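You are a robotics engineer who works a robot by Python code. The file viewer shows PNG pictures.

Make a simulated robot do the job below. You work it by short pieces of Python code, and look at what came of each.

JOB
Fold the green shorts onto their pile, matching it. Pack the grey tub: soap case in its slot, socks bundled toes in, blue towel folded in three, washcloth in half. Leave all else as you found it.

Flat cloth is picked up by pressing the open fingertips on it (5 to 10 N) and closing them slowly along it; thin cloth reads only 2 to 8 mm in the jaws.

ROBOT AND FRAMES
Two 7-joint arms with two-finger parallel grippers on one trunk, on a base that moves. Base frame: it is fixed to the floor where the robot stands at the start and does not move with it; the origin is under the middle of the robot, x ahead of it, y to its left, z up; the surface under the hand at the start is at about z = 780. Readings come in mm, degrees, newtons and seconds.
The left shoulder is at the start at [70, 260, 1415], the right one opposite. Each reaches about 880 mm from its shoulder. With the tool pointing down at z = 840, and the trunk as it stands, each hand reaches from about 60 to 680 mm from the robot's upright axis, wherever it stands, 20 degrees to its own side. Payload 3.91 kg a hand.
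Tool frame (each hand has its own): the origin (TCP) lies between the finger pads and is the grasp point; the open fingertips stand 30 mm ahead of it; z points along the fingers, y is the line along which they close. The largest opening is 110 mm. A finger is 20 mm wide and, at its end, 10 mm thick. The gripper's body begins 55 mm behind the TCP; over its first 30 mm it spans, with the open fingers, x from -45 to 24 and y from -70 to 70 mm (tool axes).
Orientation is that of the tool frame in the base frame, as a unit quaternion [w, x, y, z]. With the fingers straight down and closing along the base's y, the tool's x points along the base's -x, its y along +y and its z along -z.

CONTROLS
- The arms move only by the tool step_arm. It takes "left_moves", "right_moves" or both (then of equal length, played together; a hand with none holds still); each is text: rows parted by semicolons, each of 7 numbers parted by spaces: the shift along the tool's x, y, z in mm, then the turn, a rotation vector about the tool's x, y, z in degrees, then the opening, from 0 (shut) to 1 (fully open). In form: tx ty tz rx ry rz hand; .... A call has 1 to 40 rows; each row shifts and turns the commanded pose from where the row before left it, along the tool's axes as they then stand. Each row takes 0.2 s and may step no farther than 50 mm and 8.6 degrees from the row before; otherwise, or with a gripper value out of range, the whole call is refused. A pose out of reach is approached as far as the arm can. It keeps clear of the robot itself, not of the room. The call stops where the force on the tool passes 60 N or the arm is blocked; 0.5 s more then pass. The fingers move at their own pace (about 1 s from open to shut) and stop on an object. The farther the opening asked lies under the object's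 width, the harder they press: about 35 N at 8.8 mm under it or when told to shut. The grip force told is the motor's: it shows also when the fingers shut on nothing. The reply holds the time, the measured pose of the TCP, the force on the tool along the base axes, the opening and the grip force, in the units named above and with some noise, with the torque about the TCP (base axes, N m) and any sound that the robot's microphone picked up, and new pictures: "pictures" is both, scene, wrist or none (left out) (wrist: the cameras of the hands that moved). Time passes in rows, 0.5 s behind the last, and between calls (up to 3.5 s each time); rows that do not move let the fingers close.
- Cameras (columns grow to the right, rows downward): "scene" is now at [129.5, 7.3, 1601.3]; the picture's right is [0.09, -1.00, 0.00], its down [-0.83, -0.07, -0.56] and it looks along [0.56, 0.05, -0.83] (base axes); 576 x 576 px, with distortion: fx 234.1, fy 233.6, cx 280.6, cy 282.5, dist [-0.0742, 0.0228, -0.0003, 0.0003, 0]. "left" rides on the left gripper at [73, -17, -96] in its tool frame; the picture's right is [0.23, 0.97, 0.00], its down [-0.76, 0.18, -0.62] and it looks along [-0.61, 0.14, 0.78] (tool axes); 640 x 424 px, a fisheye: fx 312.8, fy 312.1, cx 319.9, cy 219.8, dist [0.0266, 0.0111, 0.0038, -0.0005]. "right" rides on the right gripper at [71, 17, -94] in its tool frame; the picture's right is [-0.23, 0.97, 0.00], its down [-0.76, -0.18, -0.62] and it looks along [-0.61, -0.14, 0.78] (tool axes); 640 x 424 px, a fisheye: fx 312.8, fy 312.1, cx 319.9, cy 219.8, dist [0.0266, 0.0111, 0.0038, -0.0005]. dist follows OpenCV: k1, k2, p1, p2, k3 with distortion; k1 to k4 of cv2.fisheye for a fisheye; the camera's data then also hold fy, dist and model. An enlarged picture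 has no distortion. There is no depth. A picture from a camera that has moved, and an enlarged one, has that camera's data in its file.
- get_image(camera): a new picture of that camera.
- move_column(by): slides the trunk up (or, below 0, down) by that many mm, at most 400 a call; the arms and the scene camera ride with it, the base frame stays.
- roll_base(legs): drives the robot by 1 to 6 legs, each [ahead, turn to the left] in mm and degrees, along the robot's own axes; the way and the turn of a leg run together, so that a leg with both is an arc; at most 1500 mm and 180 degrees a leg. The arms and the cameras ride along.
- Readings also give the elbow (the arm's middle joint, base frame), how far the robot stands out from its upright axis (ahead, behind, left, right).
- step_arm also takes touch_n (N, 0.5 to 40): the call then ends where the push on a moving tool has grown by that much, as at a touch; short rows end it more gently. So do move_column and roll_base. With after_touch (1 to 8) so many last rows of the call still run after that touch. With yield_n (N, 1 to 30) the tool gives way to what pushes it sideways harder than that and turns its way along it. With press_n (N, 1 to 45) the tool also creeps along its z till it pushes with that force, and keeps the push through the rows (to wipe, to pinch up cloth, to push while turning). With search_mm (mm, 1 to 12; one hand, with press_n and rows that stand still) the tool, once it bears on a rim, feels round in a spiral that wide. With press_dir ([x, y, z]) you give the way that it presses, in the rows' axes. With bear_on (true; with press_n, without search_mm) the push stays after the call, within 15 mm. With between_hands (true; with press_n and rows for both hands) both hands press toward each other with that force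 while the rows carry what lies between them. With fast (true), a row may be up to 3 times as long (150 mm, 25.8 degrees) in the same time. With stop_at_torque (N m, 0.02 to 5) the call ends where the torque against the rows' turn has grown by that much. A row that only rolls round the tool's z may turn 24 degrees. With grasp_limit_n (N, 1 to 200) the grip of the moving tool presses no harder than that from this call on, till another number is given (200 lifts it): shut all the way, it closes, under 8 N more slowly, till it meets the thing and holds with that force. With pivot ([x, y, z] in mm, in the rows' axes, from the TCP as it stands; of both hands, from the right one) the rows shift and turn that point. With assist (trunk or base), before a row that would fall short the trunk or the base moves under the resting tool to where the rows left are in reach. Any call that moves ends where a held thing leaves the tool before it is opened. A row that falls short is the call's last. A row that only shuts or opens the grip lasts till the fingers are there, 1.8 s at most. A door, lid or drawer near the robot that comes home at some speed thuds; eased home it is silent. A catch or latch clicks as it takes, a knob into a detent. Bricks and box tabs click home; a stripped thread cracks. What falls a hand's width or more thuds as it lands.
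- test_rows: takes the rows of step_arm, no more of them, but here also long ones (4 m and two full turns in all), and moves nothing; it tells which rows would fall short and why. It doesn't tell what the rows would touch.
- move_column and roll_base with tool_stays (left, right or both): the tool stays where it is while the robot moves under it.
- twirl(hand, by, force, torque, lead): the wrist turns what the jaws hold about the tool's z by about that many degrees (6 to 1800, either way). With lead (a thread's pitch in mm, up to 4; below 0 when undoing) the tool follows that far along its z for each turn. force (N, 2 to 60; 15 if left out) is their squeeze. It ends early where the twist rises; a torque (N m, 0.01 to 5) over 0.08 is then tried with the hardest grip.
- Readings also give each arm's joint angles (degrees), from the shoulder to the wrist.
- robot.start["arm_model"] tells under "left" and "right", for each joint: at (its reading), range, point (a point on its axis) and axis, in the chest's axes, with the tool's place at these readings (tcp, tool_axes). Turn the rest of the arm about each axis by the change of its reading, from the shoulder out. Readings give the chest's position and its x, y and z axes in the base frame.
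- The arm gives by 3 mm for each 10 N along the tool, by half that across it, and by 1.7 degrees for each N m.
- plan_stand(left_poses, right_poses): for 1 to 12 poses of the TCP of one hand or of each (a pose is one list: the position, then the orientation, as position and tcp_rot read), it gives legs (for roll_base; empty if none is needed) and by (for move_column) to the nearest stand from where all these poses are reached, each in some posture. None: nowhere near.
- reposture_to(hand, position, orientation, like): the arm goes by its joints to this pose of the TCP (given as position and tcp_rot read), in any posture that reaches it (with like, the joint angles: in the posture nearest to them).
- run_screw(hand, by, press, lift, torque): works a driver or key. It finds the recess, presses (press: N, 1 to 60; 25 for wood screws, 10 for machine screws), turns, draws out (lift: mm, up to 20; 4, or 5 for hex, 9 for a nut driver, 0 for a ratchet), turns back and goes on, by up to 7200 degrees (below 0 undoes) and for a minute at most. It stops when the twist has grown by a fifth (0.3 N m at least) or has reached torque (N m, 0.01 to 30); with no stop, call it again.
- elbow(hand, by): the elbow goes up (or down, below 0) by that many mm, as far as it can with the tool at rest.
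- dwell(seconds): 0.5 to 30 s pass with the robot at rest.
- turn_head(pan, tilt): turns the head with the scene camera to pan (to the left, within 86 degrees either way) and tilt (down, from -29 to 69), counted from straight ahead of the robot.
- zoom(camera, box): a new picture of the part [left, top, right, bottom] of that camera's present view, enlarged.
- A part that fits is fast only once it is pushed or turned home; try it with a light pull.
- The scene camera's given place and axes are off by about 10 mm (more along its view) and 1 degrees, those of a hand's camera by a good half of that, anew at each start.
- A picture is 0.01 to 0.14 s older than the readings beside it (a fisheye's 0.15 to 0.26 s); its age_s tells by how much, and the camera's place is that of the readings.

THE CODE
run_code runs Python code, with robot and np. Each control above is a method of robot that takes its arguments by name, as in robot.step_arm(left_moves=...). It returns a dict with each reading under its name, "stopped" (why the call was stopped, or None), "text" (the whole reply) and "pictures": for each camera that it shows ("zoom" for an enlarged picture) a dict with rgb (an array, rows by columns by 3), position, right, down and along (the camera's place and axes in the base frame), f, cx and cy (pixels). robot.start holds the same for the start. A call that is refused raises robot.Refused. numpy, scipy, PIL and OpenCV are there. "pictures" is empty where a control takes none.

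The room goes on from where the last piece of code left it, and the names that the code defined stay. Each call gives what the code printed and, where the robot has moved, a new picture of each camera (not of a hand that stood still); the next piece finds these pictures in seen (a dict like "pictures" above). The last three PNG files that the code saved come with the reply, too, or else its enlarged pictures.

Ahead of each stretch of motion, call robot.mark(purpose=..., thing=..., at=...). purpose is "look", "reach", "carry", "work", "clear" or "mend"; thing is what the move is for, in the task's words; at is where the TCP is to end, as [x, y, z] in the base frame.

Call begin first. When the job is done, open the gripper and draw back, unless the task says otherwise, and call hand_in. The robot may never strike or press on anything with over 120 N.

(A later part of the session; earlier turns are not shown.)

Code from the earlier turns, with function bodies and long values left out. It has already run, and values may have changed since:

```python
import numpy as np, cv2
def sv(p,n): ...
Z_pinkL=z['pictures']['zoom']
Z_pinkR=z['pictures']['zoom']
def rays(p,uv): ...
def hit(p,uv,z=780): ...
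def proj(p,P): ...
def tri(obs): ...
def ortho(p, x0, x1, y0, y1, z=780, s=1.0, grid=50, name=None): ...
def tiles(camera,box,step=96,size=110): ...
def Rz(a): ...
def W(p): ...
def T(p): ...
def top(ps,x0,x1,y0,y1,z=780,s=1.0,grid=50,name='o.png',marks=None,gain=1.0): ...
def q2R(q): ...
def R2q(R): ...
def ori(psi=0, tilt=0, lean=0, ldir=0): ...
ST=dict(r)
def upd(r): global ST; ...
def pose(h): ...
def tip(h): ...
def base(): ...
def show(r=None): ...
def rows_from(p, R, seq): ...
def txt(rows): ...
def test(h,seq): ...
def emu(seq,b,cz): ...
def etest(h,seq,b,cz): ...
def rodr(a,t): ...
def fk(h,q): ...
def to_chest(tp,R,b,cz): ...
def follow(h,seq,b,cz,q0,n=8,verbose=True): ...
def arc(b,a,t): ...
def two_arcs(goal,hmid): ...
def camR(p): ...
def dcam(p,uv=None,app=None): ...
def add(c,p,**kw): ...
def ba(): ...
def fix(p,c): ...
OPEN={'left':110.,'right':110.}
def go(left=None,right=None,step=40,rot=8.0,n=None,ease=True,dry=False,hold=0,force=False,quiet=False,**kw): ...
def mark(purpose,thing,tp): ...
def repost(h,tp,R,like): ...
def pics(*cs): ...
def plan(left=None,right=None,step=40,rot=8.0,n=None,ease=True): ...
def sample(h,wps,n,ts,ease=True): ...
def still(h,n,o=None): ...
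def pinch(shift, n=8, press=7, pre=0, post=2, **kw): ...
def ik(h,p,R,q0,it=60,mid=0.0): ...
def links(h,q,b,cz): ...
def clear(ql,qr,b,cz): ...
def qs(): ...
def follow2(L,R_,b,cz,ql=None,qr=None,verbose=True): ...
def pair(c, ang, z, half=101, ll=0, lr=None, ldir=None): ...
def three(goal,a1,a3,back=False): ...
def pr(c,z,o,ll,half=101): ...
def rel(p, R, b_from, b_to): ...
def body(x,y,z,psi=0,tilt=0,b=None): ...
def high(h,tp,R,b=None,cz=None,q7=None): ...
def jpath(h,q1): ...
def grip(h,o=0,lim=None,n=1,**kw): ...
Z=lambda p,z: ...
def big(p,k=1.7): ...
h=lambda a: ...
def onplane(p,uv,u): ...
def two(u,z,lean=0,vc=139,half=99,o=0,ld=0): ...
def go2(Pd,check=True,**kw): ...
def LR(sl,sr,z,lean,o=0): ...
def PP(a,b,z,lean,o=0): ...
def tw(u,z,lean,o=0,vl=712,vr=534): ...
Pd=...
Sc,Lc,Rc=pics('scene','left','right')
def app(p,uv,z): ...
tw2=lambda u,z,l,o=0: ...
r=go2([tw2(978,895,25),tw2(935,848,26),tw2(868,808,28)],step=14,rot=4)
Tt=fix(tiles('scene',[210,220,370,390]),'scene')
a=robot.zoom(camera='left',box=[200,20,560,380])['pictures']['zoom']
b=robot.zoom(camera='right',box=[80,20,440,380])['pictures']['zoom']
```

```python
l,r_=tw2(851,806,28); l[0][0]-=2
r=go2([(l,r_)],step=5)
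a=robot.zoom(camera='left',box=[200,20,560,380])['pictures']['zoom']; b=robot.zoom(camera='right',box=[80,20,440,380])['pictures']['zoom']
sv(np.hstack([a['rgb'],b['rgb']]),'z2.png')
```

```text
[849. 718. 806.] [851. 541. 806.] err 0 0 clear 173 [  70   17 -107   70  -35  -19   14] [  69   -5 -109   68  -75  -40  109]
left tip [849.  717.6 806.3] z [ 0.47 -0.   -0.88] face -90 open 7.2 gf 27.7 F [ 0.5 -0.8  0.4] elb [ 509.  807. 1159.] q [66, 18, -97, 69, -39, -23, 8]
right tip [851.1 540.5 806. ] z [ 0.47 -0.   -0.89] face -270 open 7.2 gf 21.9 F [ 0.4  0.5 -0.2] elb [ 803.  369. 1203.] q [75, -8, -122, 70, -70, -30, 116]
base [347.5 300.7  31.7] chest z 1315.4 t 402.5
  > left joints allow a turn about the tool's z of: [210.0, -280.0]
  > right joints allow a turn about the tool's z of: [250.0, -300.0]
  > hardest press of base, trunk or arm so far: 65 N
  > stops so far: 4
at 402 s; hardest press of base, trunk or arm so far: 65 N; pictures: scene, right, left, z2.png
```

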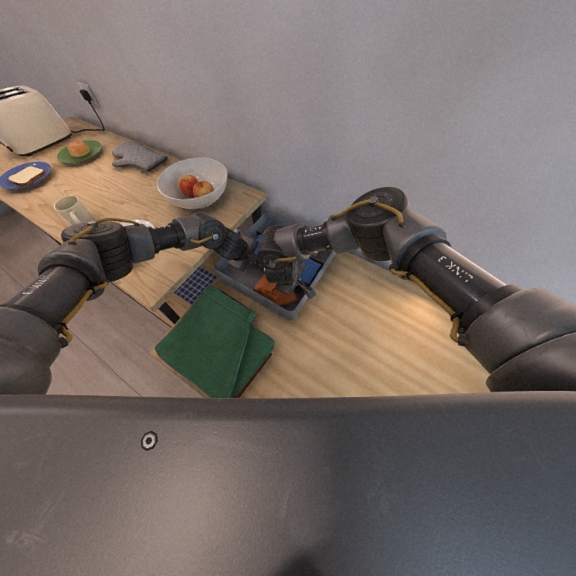

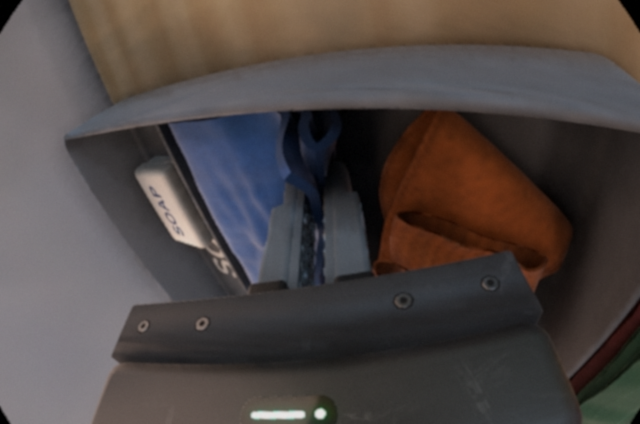

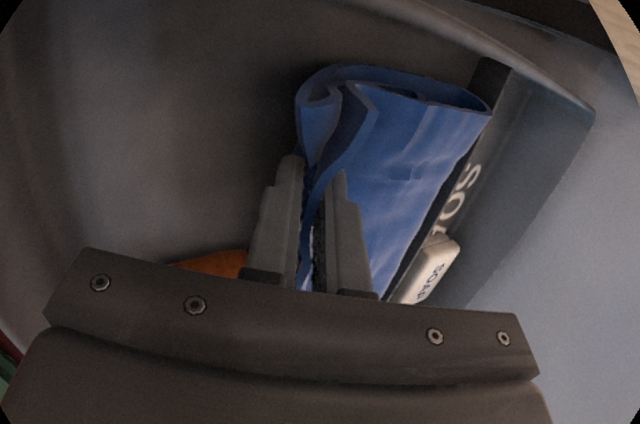

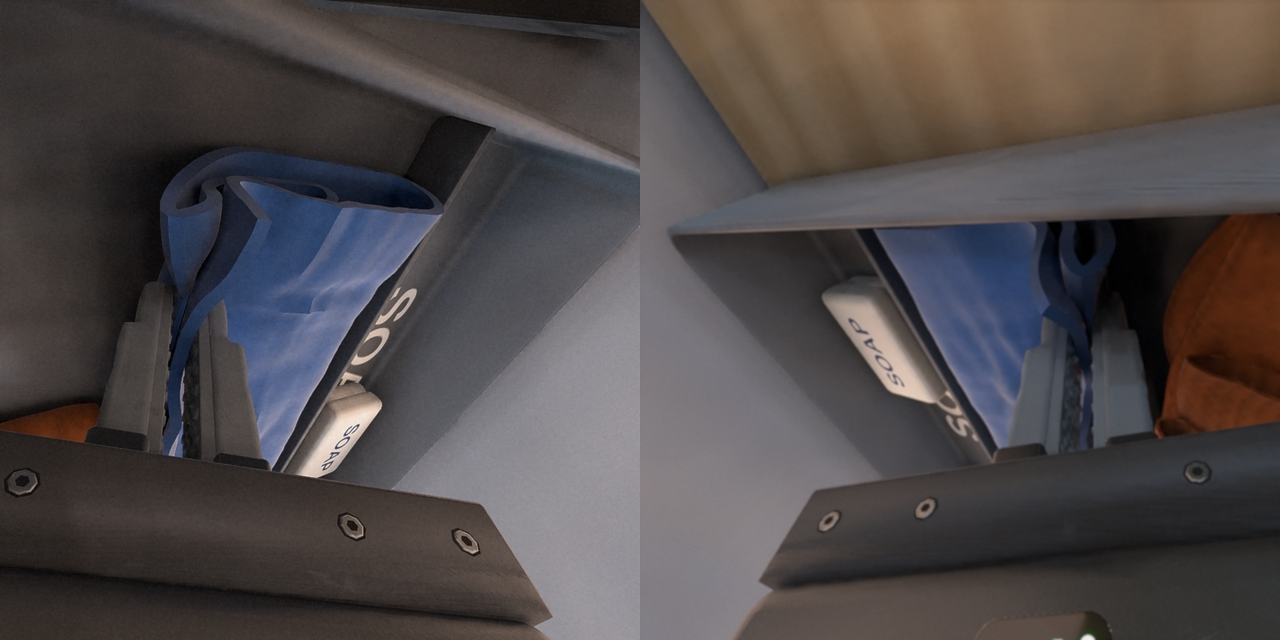

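```python
mark('clear','blue towel',[740,640,950])
L=[([845,718,809],ori(-90,0,26,0),32)]; R_=[([855,541,815],ori(90,0,22,0),32)]
r=go(left=L,right=R_,n=3,quiet=True)
L=[([822,718,806],ori(-90,0,12,0),36),([795,718,806],ori(-90,0,6,0),36),([785,715,870],ori(-90,0,6,0),40),([680,660,960],ori(-75,0,6,0),50)]
R_=[([832,541,820],ori(90,0,8,0),34),([803,541,821],ori(90,0,2,0),34),([795,530,880],ori(90,0,4,0),40),([800,260,960],ori(100,0,6,0),50)]
follow2(L,R_,base(),1315)
r=go(left=L[:3],right=R_[:3],step=14,rot=5,quiet=True)
r=go(left=L[3:],right=R_[3:],step=40)
Tt=fix(tiles('scene',[210,220,370,390]),'scene')
top(Tt,690,1100,440,850,z=795,s=1.6,grid=20,name='o.png');
z=robot.zoom(camera='scene',box=[210,200,340,330]); sv(big(z['pictures']['zoom'],1.5),'z1.png')
```

```text
[822 718 806] [832 541 820] err 0 0 clear 178 [  73   10 -107   59  -53   -8   18] [  75    0 -109   69  -69  -16  102]
   [795 718 806] [803 541 821] err 0 0 clear 178 [  74    9 -107   59  -59   -6   20] [  75    0 -109   71  -68  -10  104]
   [785 715 870] [795 530 880] err 0 0 clear 186 [  82   13 -108   73  -64   -5   29] [  83    2 -110   85  -71   -8  115]
   [680 660 960] [800 260 960] err 0 0 clear 409 [  94   21 -110  113  -69   -9   74] [  95   38 -115  140  -77  -19  122]
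left tip [680.1 661.4 960.9] z [ 0.1  -0.   -0.99] face -75 open 48.7 gf 0.0 F [ 0.1 -0.1  0.1] elb [ 520.  842. 1325.] q [93, 22, -108, 113, -70, -9, 72]
right tip [799.8 260.4 960.1] z [ 0.1   0.   -0.99] face -260 open 48.4 gf 0.2 F [-0.1 -0.4 -0.4] elb [ 924.  110. 1346.] q [98, 36, -121, 140, -72, -20, 122]
base [347.5 300.7  31.7] chest z 1316.1 t 408.9
  > left joints allow a turn about the tool's z of: [250.0, -100.0]
  > right joints allow a turn about the tool's z of: [50.0, -290.0]
  > hardest press of base, trunk or arm so far: 65 N
  > stops so far: 4
at 409 s; hardest press of base, trunk or arm so far: 65 N; pictures: scene, right, left, o.png, z1.png
```

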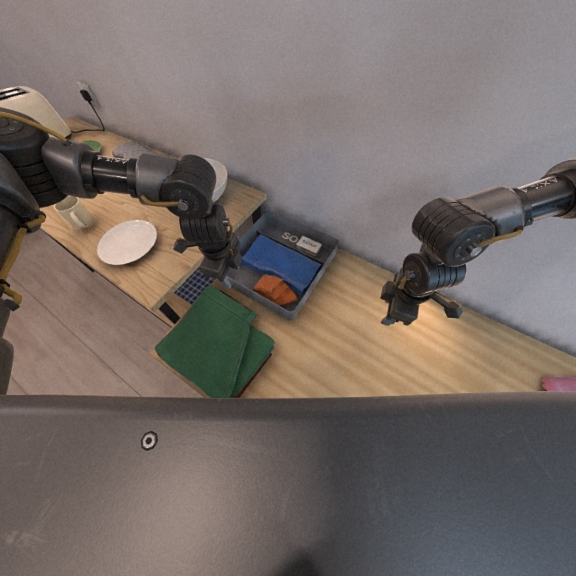

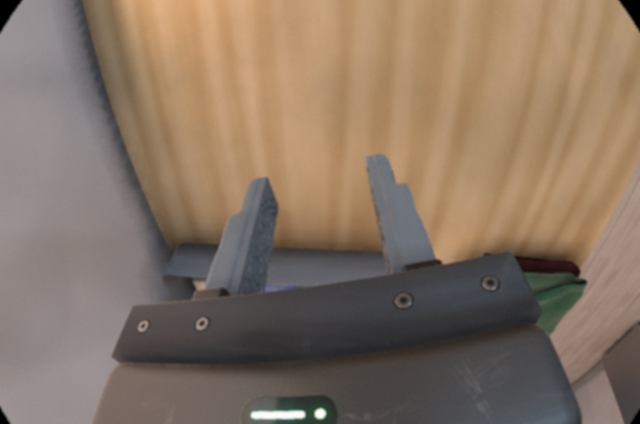

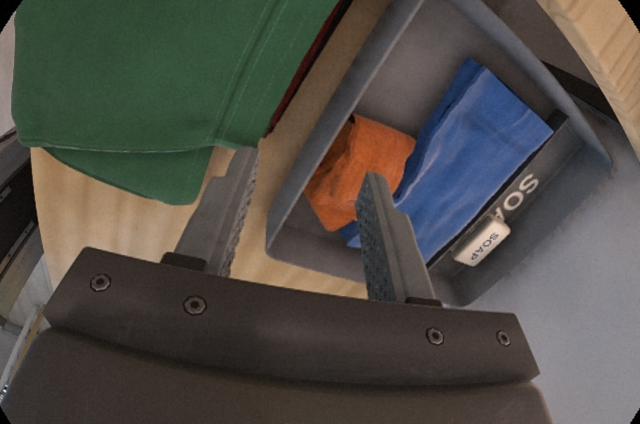

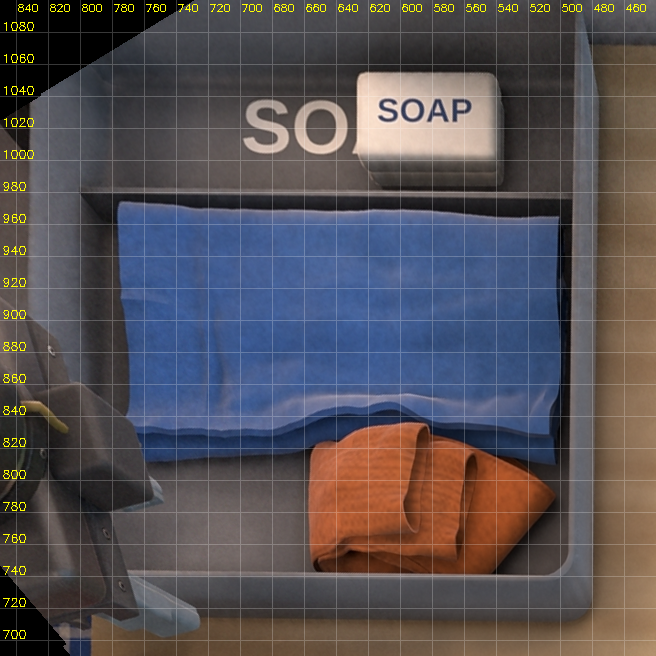

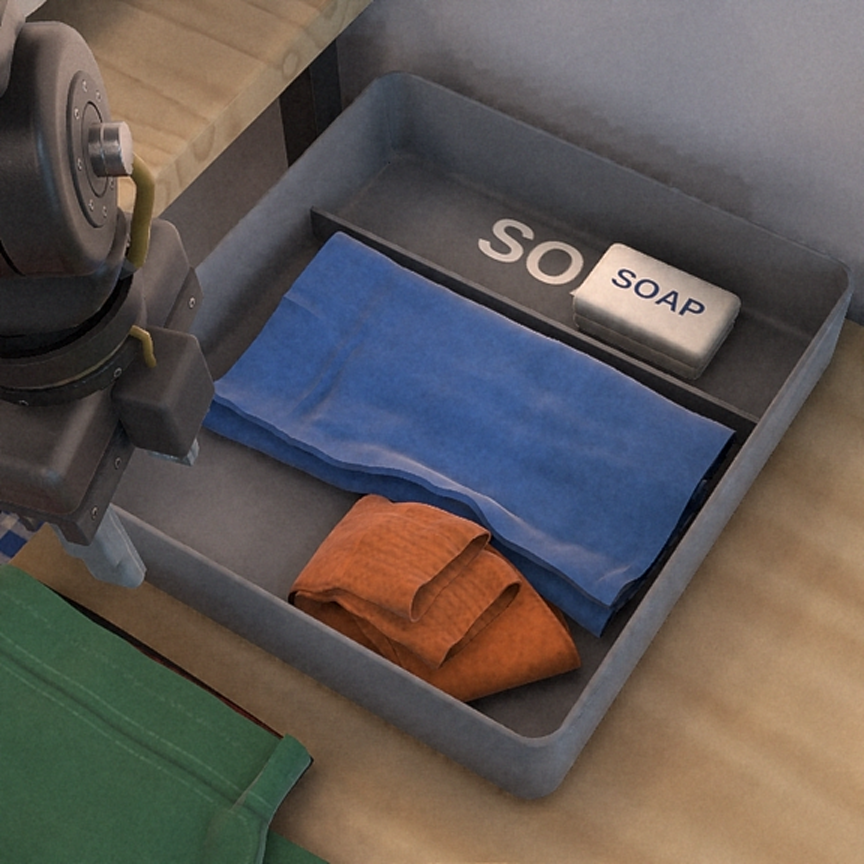

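```python
b=base(); legs=[[-170,-40],[40,-70],[340,0],[30,58]]
for a,t in legs: b=arc(b,a,t); print(b.round())
mark('reach','washcloth',[900,-330,790])
r=upd(robot.roll_base(legs=legs)); show(r)
Sc,Lc,Rc=pics('scene','left','right')
uv=proj(Sc,W([930,-365,795]))[0]
Zs=fix(robot.zoom(camera='scene',box=[int(uv[0]-42),int(uv[1]-42),int(uv[0]+42),int(uv[1]+42)])['pictures']['zoom'],'scene'); sv(big(Zs,2),'z1.png')
top([Zs],780,1090,-510,-200,z=783,s=3,grid=20,name='o.png');
```

```text
[184. 267.  -8.]
[212. 241. -78.]
[281. -92. -78.]
[ 299. -114.  -20.]
left tip [ 794.3 -149.3  961. ] z [ 0.06 -0.08 -1.  ] face -127 open 48.7 gf 0.0 F [ 0.  -0.3  0.3] elb [ 837.   90. 1324.] q [93, 22, -108, 112, -70, -9, 72]
right tip [ 555.3 -492.6  959.7] z [ 0.07 -0.08 -0.99] face 49 open 48.4 gf 0.0 F [-0.3 -0.2 -0.5] elb [ 516. -683. 1345.] q [98, 36, -120, 140, -72, -20, 122]
base [ 301.3 -117.9  -19.4] chest z 1316.0 t 418.8
  > hardest press of base, trunk or arm so far: 65 N
  > stops so far: 4
at 419 s; hardest press of base, trunk or arm so far: 65 N; pictures: scene, right, left, z1.png, o.png
```

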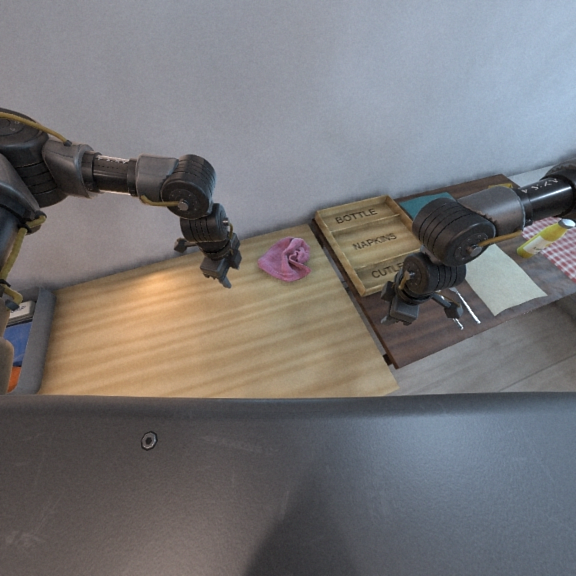

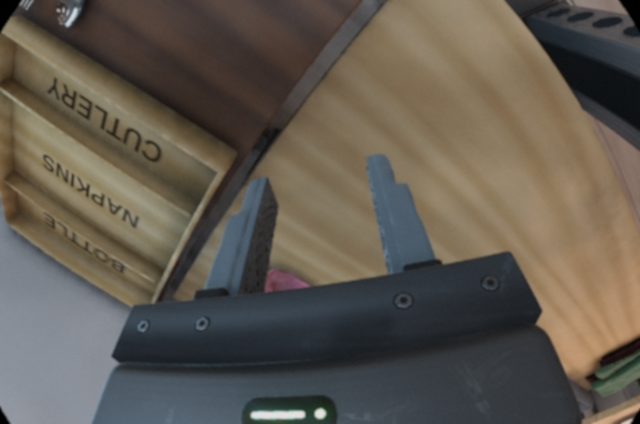

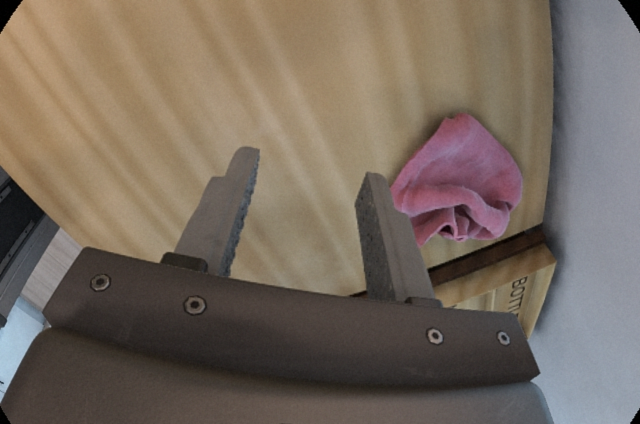

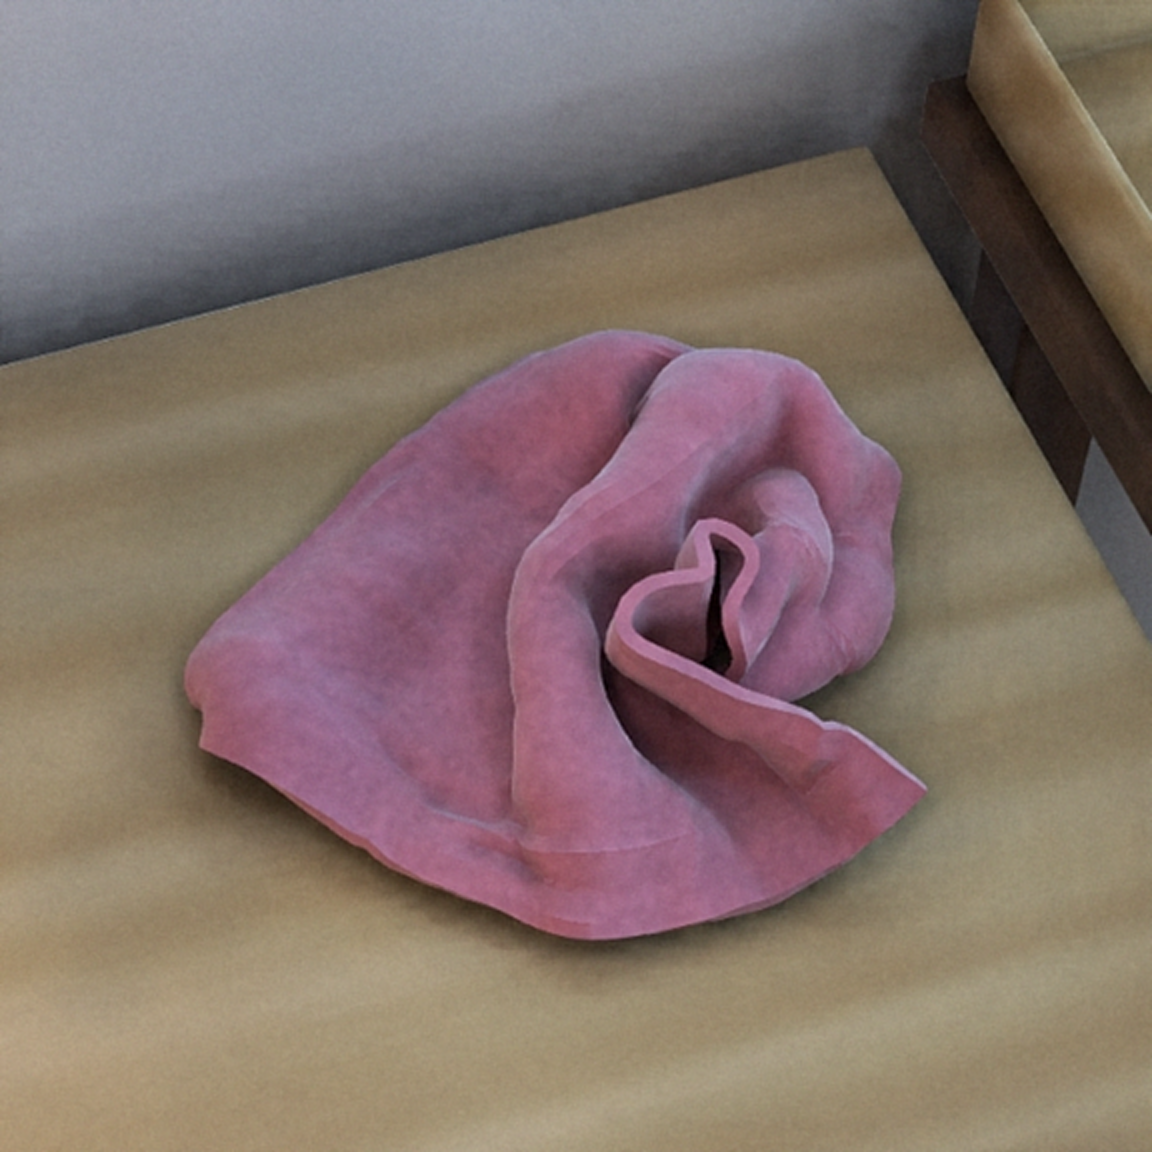

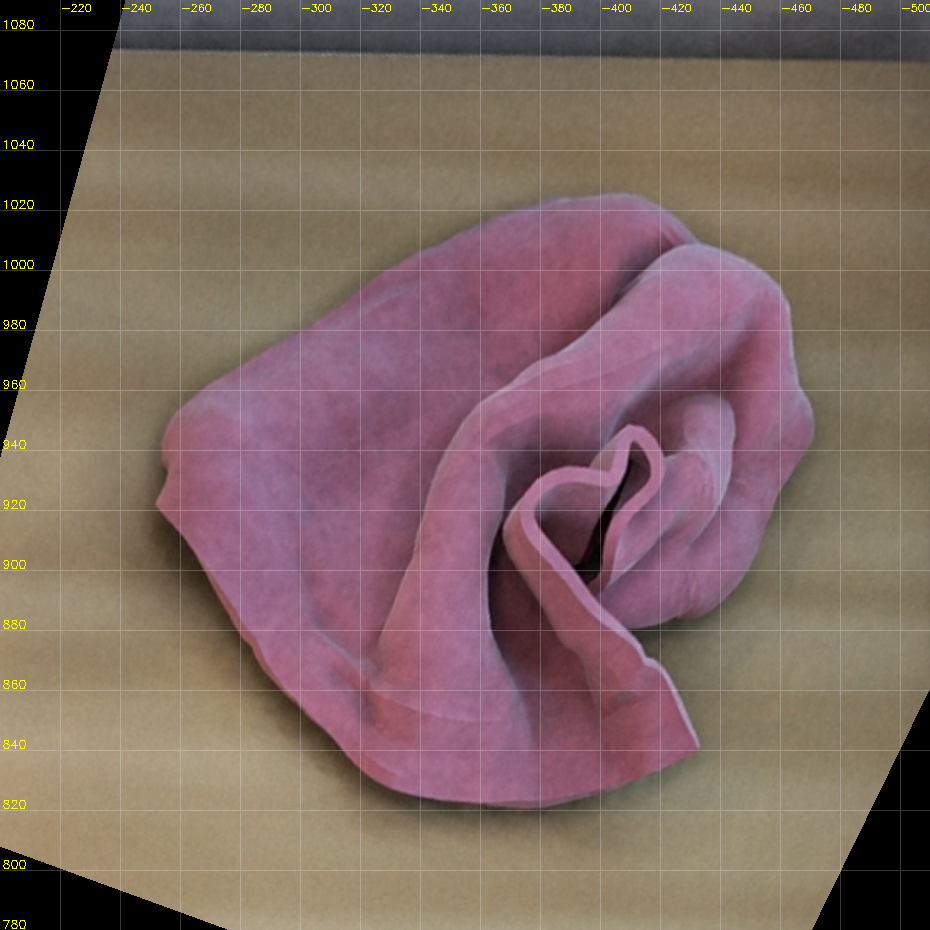

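```python
Zl=fix(robot.zoom(camera='left',box=[380,100,530,250])['pictures']['zoom'],'left'); sv(big(Zl,1.5),'z1.png')
PL=fix(Z_pinkL,'scene'); PR=fix(Z_pinkR,'scene')
for n,o in [('P',[(Zs,h((200,747))),(PL,(88,155)),(PR,(121,394))]),('Q',[(Zs,h((927,790))),(PL,(406,431)),(PR,(391,252))]),('notch',[(Zs,h((826,726))),(PL,(381,366)),(PR,(356,251))])]:
    X,e=tri(o); print(n,T(X).round(),e)
```

```text
P [ 917. -251.  789.] [0.3, 0.4, 0.5]
Q [ 829. -425.  803.] [0.6, 0.6, 0.5]
notch [ 859. -411.  803.] [2.3, 4.9, 4.6]
at 419 s; hardest press of base, trunk or arm so far: 65 N; pictures: z1.png
```

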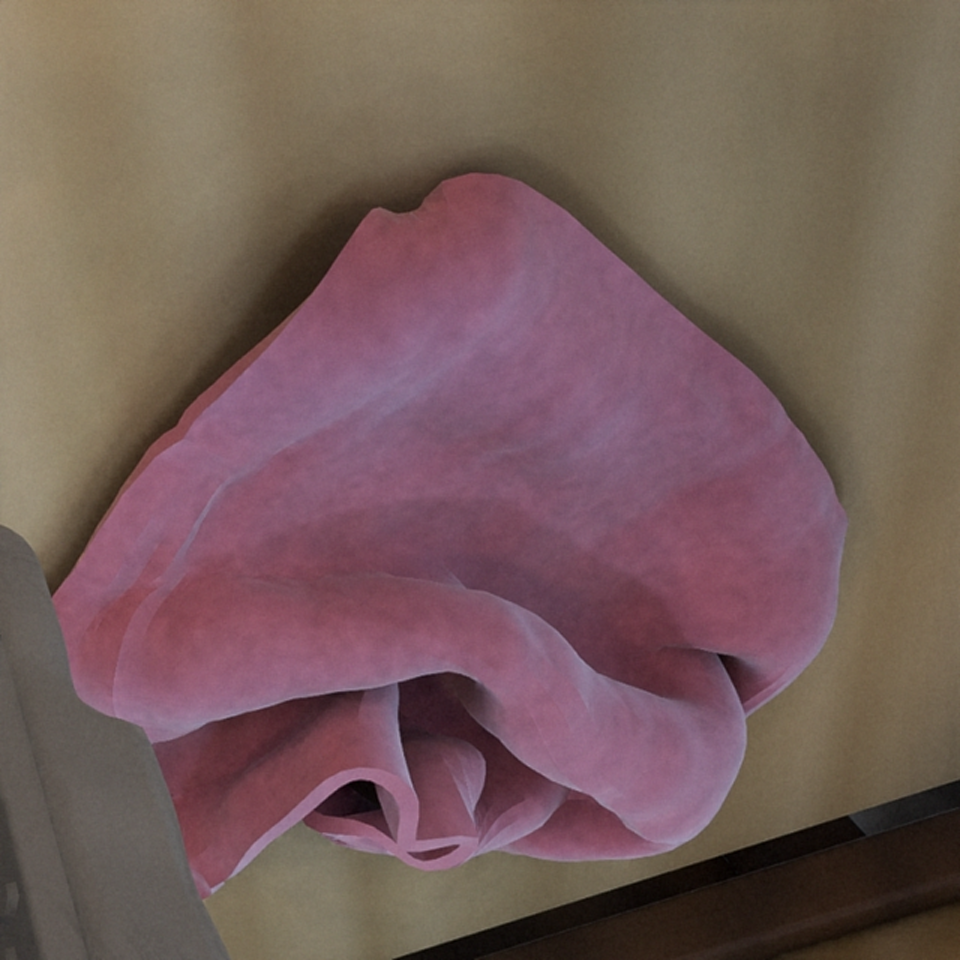

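```python
nL=np.array([0.61,-0.79,0]); nR=np.array([0.94,0.33,0])
pL=np.array([903,-262,0.])+12*nL; pR=np.array([822,-403,0.])+12*nR
RL=ori(-142,6); RR=ori(109,6)
L=[(Z(pL+[-10,10,0],880),RL,40),(Z(pL,835),RL,40)]; R_=[(Z(pR+[-30,-20,0],890),RR,40),(Z(pR,835),RR,40)]
follow2(L+[(Z(pL,783),RL,0)],R_+[(Z(pR,783),RR,0)],base(),1316)
r=go(left=L,right=R_,step=35)
print('clear',clear(*qs(),base(),ST['chest position'][2]))
Zl=fix(robot.zoom(camera='left',box=[200,30,440,270])['pictures']['zoom'],'left'); Zr=fix(robot.zoom(camera='right',box=[200,30,440,270])['pictures']['zoom'],'right')
def feet(h,p,z=783):
    im=p['rgb'].copy(); t=tip(h); R=pose(h)[1]; o=ST[h+'_opening']
    for s in(-1,1):
        c=[proj(p,W(Z(t+R@np.array([x,s*y,0]),z)))[0] for x,y in((-10,o/2),(10,o/2),(10,o/2+10),(-10,o/2+10))]
        cv2.polylines(im,[np.int32(c)],True,(0,255,0),1)
    return im
sv(np.hstack([feet('left',Zl,788),feet('right',Zr,788)]),'z2.png')
```

```text
[ 900. -261.  880.] [ 803. -419.  890.] err 0 0 clear 199 [  82   -2 -111   44  -68   14   17] [  84   11 -110   69  -66    8   21]
   [ 910. -271.  835.] [ 833. -399.  835.] err 0 0 clear 161 [  76  -13 -126   21  -62   30   12] [  77    1 -109   47  -66    9   10]
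   [ 910. -271.  783.] [ 833. -399.  783.] err 5 0 clear 160 [  69  -16 -145   14  -47   42   25] [  70   -4 -109   30  -64   10    0]
left tip [ 910.7 -271.9  835. ] z [-0.08 -0.06 -0.99] face -142 open 41.7 gf 0.0 F [-0.2 -0.1  0.3] elb [ 762. -101. 1222.] q [78, -10, -129, 31, -56, 30, 21]
right tip [ 833.4 -399.   834.8] z [-0.03  0.1  -0.99] face -251 open 39.4 gf 0.1 F [-0.3 -0.2  0.3] elb [ 641. -490. 1246.] q [82, 1, -124, 54, -54, 18, 22]
base [ 301.3 -117.9  -19.4] chest z 1315.8 t 421.6
  > left joints allow a turn about the tool's z of: [210.0, -160.0]
  > right joints allow a turn about the tool's z of: [180.0, -210.0]
  > hardest press of base, trunk or arm so far: 65 N
  > stops so far: 4
clear 161.28801921368404
at 422 s; hardest press of base, trunk or arm so far: 65 N; pictures: scene, right, left, z2.png
```

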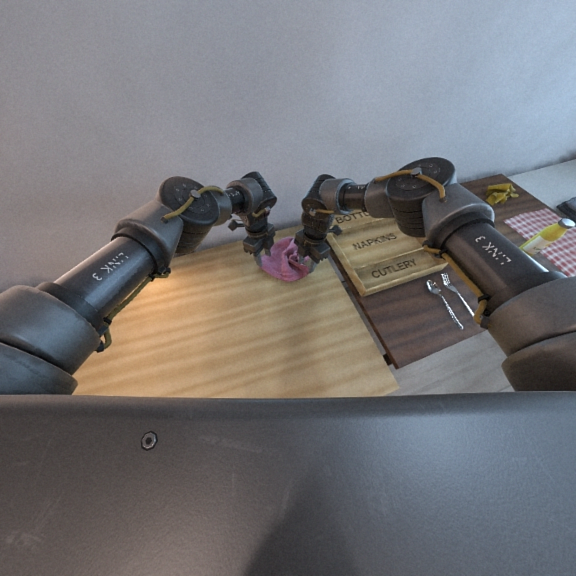

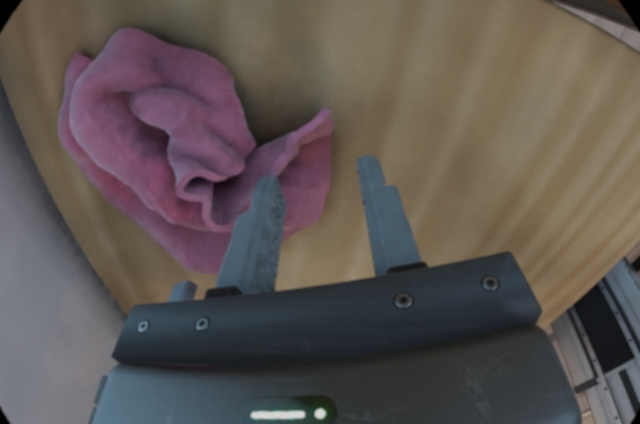

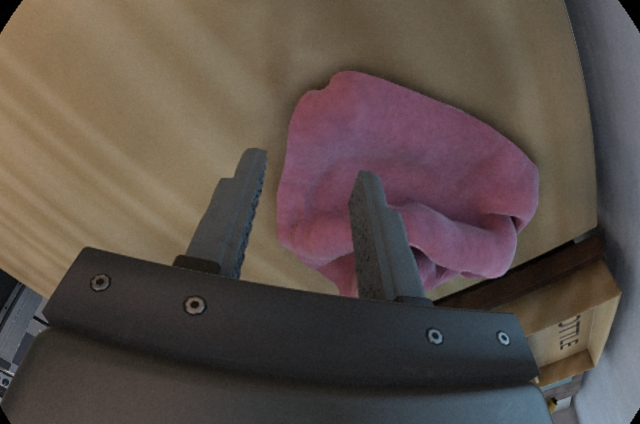

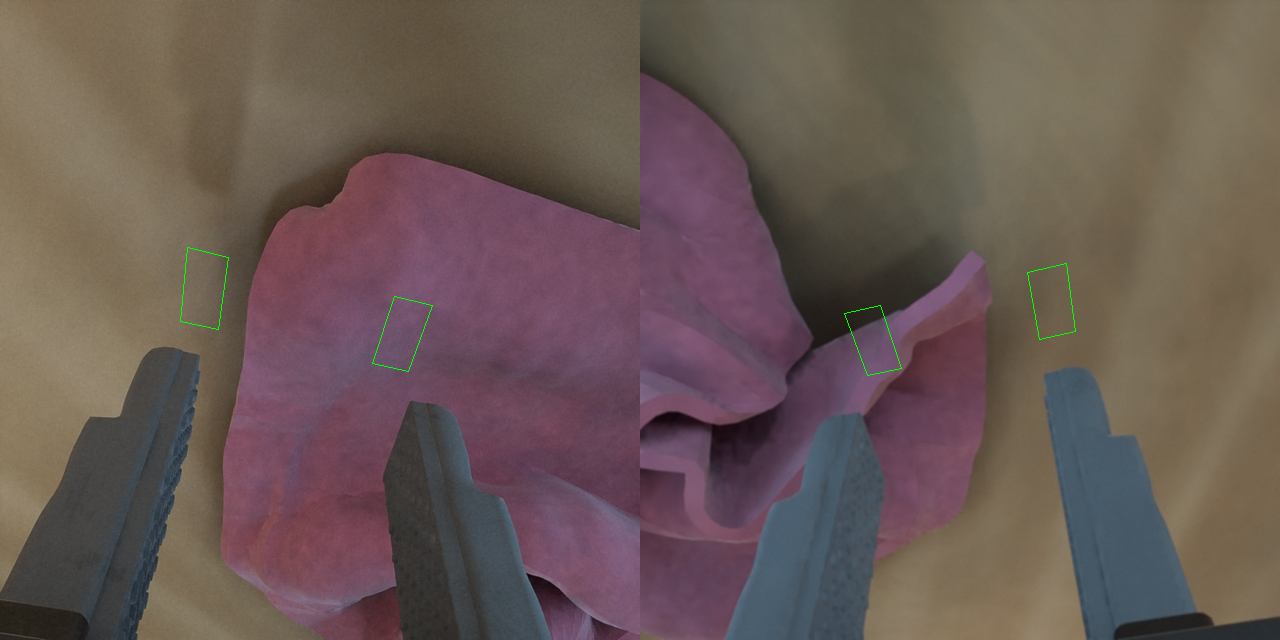

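```python
import inspect
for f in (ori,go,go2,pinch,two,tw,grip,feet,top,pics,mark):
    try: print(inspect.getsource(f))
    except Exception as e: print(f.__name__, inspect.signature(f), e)
print(base(), tip('left'), tip('right'), OPEN)
P=pics('scene','left','right')
print(type(P))
```

```text
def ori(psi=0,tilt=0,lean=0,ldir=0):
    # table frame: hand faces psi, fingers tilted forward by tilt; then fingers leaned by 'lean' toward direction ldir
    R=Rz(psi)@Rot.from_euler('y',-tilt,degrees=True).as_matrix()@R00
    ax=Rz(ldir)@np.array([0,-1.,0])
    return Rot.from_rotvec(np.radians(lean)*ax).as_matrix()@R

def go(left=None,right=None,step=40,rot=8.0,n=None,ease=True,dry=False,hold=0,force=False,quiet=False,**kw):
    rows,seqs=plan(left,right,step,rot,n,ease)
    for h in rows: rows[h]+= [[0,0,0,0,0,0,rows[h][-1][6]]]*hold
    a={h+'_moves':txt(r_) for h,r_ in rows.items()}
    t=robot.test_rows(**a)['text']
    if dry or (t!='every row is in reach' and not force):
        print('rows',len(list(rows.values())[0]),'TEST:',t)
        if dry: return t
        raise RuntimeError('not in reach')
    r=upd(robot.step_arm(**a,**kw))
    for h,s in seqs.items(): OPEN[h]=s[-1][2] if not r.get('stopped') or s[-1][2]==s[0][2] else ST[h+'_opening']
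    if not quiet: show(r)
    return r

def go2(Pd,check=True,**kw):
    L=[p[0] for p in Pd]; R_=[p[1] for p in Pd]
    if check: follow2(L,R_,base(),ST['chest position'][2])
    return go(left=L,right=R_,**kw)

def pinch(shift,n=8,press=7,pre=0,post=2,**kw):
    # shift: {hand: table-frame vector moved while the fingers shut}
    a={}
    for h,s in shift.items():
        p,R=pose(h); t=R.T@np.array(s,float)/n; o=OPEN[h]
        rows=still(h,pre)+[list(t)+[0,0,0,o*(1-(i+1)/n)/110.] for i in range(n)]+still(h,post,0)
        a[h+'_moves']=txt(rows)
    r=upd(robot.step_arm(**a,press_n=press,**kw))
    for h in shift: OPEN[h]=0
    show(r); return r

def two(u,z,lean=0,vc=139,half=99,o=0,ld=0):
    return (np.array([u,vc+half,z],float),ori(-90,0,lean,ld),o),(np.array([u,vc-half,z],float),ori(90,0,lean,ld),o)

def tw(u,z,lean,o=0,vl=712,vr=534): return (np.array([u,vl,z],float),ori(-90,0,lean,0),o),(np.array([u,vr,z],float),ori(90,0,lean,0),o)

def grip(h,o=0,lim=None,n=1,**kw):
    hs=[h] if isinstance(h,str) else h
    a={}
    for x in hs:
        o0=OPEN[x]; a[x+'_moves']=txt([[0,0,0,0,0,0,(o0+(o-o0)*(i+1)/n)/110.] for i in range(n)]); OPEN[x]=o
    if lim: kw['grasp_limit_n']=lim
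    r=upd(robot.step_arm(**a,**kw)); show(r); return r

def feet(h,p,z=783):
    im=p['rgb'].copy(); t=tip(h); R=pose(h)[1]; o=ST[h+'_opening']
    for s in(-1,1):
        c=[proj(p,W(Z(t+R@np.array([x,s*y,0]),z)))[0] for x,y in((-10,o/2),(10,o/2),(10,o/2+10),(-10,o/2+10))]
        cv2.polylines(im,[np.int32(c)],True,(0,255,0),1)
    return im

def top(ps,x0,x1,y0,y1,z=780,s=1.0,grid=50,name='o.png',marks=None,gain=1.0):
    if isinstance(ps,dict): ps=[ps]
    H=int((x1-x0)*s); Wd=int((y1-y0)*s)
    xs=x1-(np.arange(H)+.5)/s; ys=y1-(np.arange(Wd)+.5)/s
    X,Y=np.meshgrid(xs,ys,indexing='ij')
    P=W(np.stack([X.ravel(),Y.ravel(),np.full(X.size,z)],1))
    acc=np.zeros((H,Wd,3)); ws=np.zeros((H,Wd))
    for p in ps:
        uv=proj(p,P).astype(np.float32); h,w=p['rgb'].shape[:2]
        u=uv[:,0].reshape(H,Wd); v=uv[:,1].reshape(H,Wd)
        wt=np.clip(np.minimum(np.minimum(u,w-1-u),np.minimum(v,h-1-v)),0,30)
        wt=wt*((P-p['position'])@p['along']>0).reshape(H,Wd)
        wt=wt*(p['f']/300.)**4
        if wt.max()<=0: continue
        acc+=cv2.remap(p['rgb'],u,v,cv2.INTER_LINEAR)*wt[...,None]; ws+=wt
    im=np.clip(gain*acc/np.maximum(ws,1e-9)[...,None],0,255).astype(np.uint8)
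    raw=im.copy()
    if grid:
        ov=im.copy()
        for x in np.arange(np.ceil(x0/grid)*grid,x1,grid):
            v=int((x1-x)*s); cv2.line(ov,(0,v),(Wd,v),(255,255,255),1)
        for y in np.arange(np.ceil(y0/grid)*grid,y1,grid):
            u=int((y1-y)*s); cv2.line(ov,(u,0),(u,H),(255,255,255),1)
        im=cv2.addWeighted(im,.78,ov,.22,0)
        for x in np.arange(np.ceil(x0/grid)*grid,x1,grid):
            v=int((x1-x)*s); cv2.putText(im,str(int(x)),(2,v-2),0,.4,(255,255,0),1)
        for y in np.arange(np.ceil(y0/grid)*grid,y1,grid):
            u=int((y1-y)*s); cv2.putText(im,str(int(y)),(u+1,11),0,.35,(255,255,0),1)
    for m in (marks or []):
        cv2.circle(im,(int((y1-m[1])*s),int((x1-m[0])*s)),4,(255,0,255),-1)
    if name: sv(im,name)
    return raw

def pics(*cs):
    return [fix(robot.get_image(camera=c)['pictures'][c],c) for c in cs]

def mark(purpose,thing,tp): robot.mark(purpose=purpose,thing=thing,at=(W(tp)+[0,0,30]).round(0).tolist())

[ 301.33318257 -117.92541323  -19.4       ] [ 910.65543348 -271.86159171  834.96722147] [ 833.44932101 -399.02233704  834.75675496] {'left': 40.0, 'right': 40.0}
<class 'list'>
at 422 s; hardest press of base, trunk or arm so far: 65 N; pictures: none, as the robot has not moved
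```

```python
S,Lp,Rp=P
sv(cv2.resize(np.vstack([feet('left',Lp),feet('right',Rp)]),None,fx=1.5,fy=1.5,interpolation=cv2.INTER_CUBIC),'a.png')
sv(cv2.resize(S['rgb'],None,fx=1.8,fy=1.8,interpolation=cv2.INTER_CUBIC),'b.png')
```

```text
at 422 s; hardest press of base, trunk or arm so far: 65 N; pictures: a.png, b.png
```

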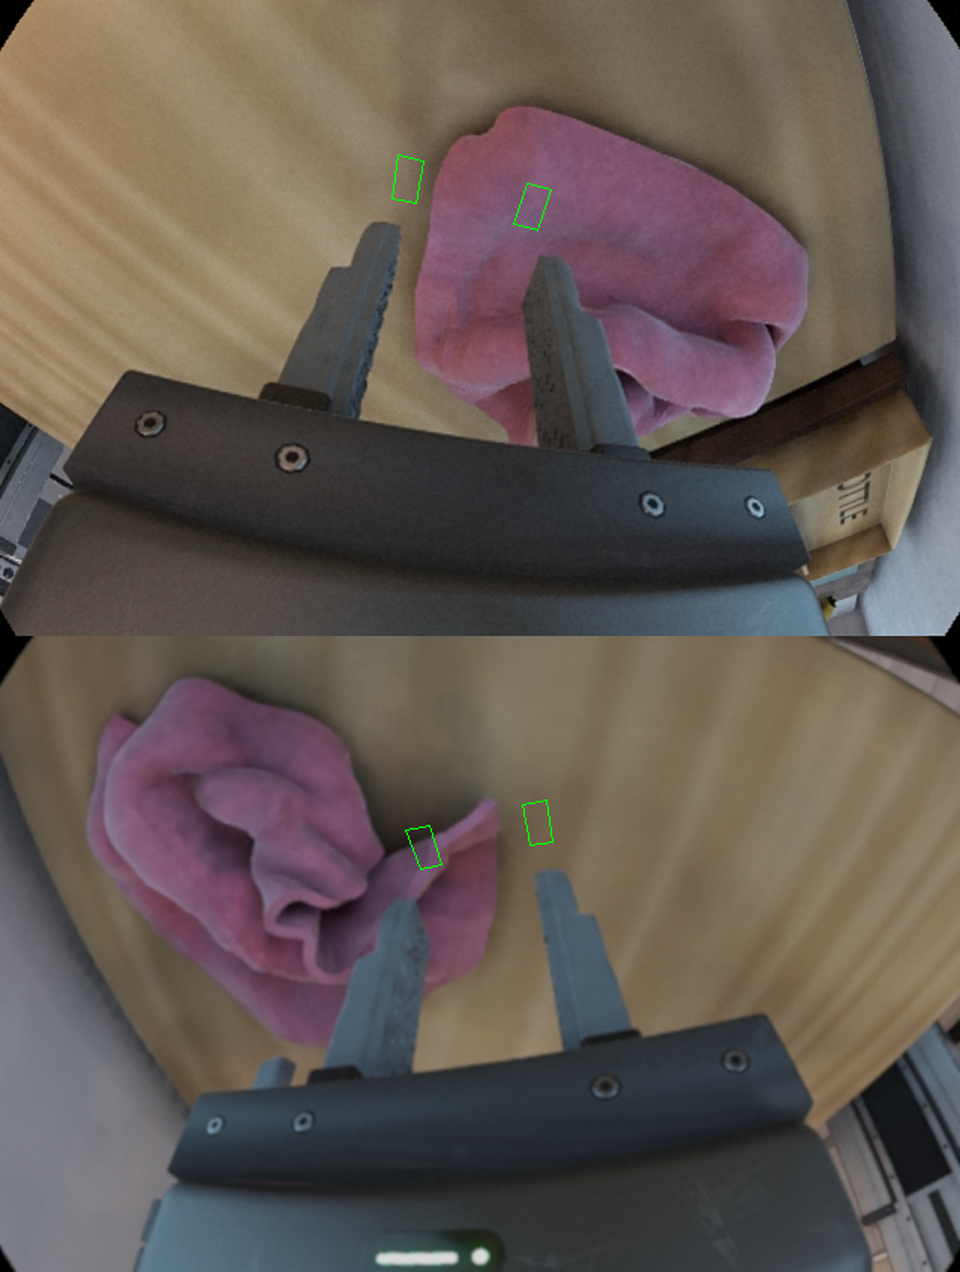

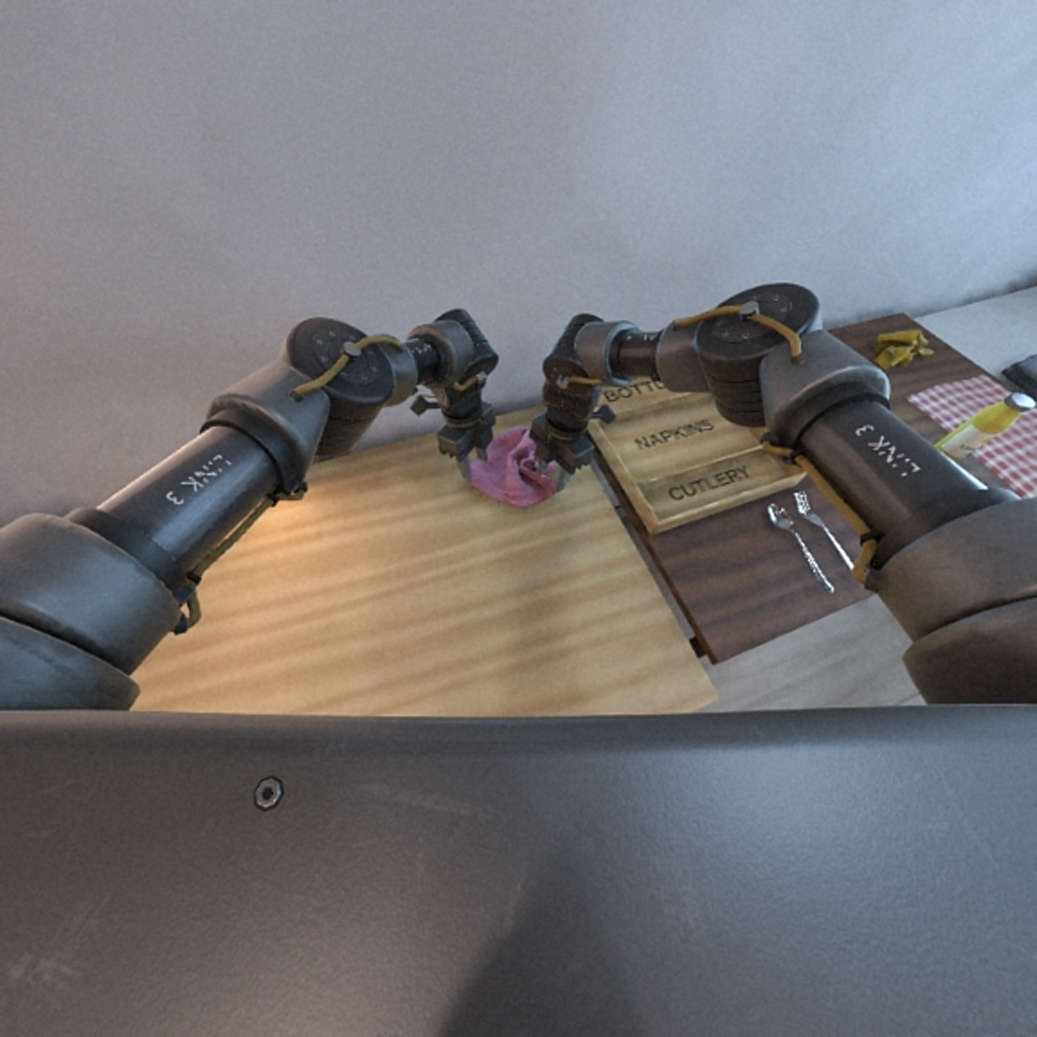

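```python
zr=fix(robot.zoom(camera='right',box=[160,40,400,280])['pictures']['zoom'],'right')
zl=fix(robot.zoom(camera='left',box=[230,30,470,270])['pictures']['zoom'],'left')
def feet2(h,p,zs=(783,),t=None,R=None,o=None):
    im=p['rgb'].copy(); t=tip(h) if t is None else np.array(t,float); R=pose(h)[1] if R is None else R; o=ST[h+'_opening'] if o is None else o
    for z,col in zip(zs,((0,255,0),(255,255,0),(0,255,255))):
      for s in(-1,1):
        c=[proj(p,W(Z(t+R@np.array([x,s*y,0]),z)))[0] for x,y in((-10,o/2),(10,o/2),(10,o/2+10),(-10,o/2+10))]
        cv2.polylines(im,[np.int32(c)],True,col,1)
    return im
print(zr['rgb'].shape)
sv(np.hstack([feet2('left',zl,(781,792)),feet2('right',zr,(781,803))]),'a.png')
for cz in (1316,1276,1256):
    print(cz); follow2([(Z(pL,780),RL,40)],[(Z(pR,780),RR,40)],base(),cz)
```

```text
(640, 640, 3)
1316
   [ 910. -271.  780.] [ 833. -399.  780.] err 7 0 clear 159 [  68  -17 -145   13  -47   43   24] [  69   -5 -109   28  -64   10   -1]
1276
   [ 910. -271.  780.] [ 833. -399.  780.] err 0 0 clear 159 [  74  -14 -134   21  -56   35   18] [  75    0 -108   43  -66    8    7]
1256
   [ 910. -271.  780.] [ 833. -399.  780.] err 0 0 clear 162 [  76  -13 -124   21  -63   28   11] [  77    2 -108   48  -67    9   10]
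at 422 s; hardest press of base, trunk or arm so far: 65 N; pictures: a.png
```

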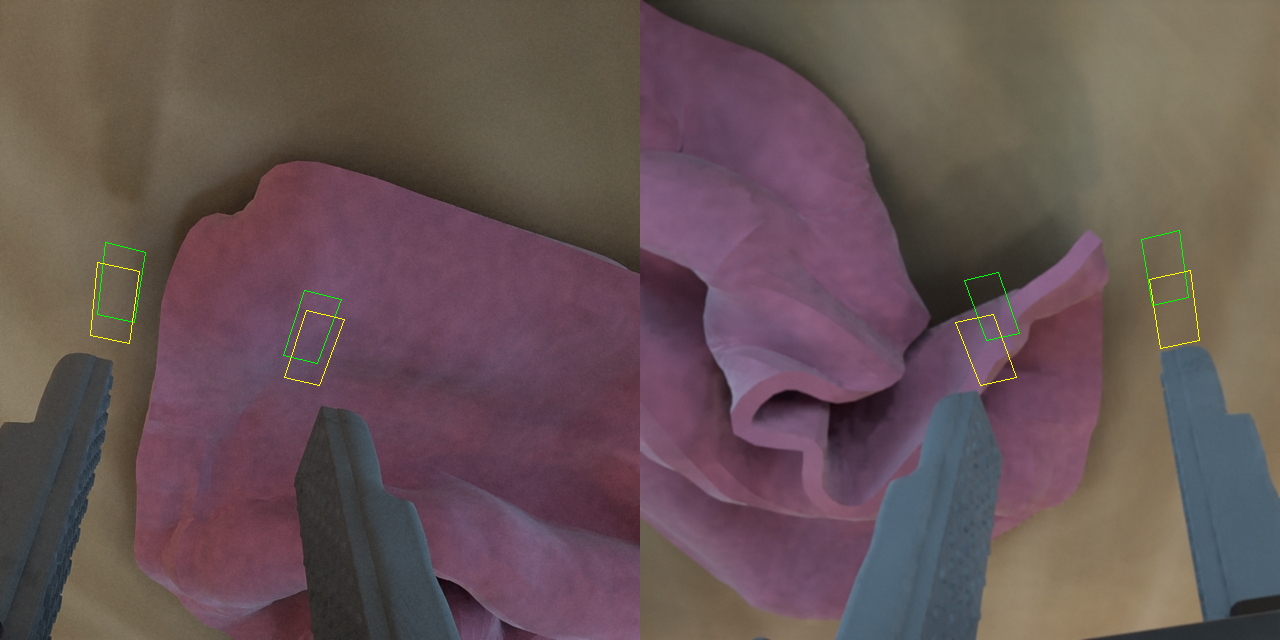

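```python
RR2=ori(88,6); pR2=np.array([831,-414.])
sv(np.hstack([feet2('right',zr,(781,792,803),Z(pR2,790),RR2,40),feet2('left',zl,(781,792),Z(pL+[3,4],790),RL,40)]),'a.png')
follow2([(Z(pL+[3,4],z),RL,40) for z in (835,)],[(Z(pR2,z),RR2,40) for z in (835,)],base(),1316)
follow2([(Z(pL+[3,4]+15*np.array(nL[:2]),z),RL,40) for z in (778,)],[(Z(pR2,z),RR2,40) for z in (778,)],base(),1274)
print(nL,nR)
```

```text
Traceback (most recent call last):
  File "code112", line 2, in <module>
    sv(np.hstack([feet2('right',zr,(781,792,803),Z(pR2,790),RR2,40),feet2('left',zl,(781,792),Z(pL+[3,4],790),RL,40)]),'a.png')
                                                                                                ~~^~~~~~
ValueError: operands could not be broadcast together with shapes (3,) (2,)
at 422 s; hardest press of base, trunk or arm so far: 65 N; pictures: none, as the robot has not moved
```

```python
RR2=ori(88,6); pR2=np.array([831,-414.,0]); pL2=np.array(pL)+[3,4,0]
sv(np.hstack([feet2('right',zr,(781,792,803),Z(pR2,790),RR2,40),feet2('left',zl,(781,792),Z(pL2,790),RL,40)]),'a.png')
follow2([(Z(pL2,z),RL,40) for z in (835,)],[(Z(pR2,z),RR2,40) for z in (835,)],base(),1316)
print(nL,nR)
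follow2([(Z(pL2+15*np.array(nL),z),RL,40) for z in (778,)],[(Z(pR2,z),RR2,40) for z in (778,)],base(),1274)
```

```text
[ 913. -267.  835.] [ 831. -414.  835.] err 0 0 clear 184 [  76  -13 -126   21  -62   30   12] [  77    6 -108   53  -64    6   32]
[ 0.61 -0.79  0.  ] [0.94 0.33 0.  ]
   [ 922. -279.  778.] [ 831. -414.  778.] err 3 0 clear 179 [  74  -16 -145   17  -48   44   26] [  75    5 -107   50  -63    6   30]
at 422 s; hardest press of base, trunk or arm so far: 65 N; pictures: a.png
```

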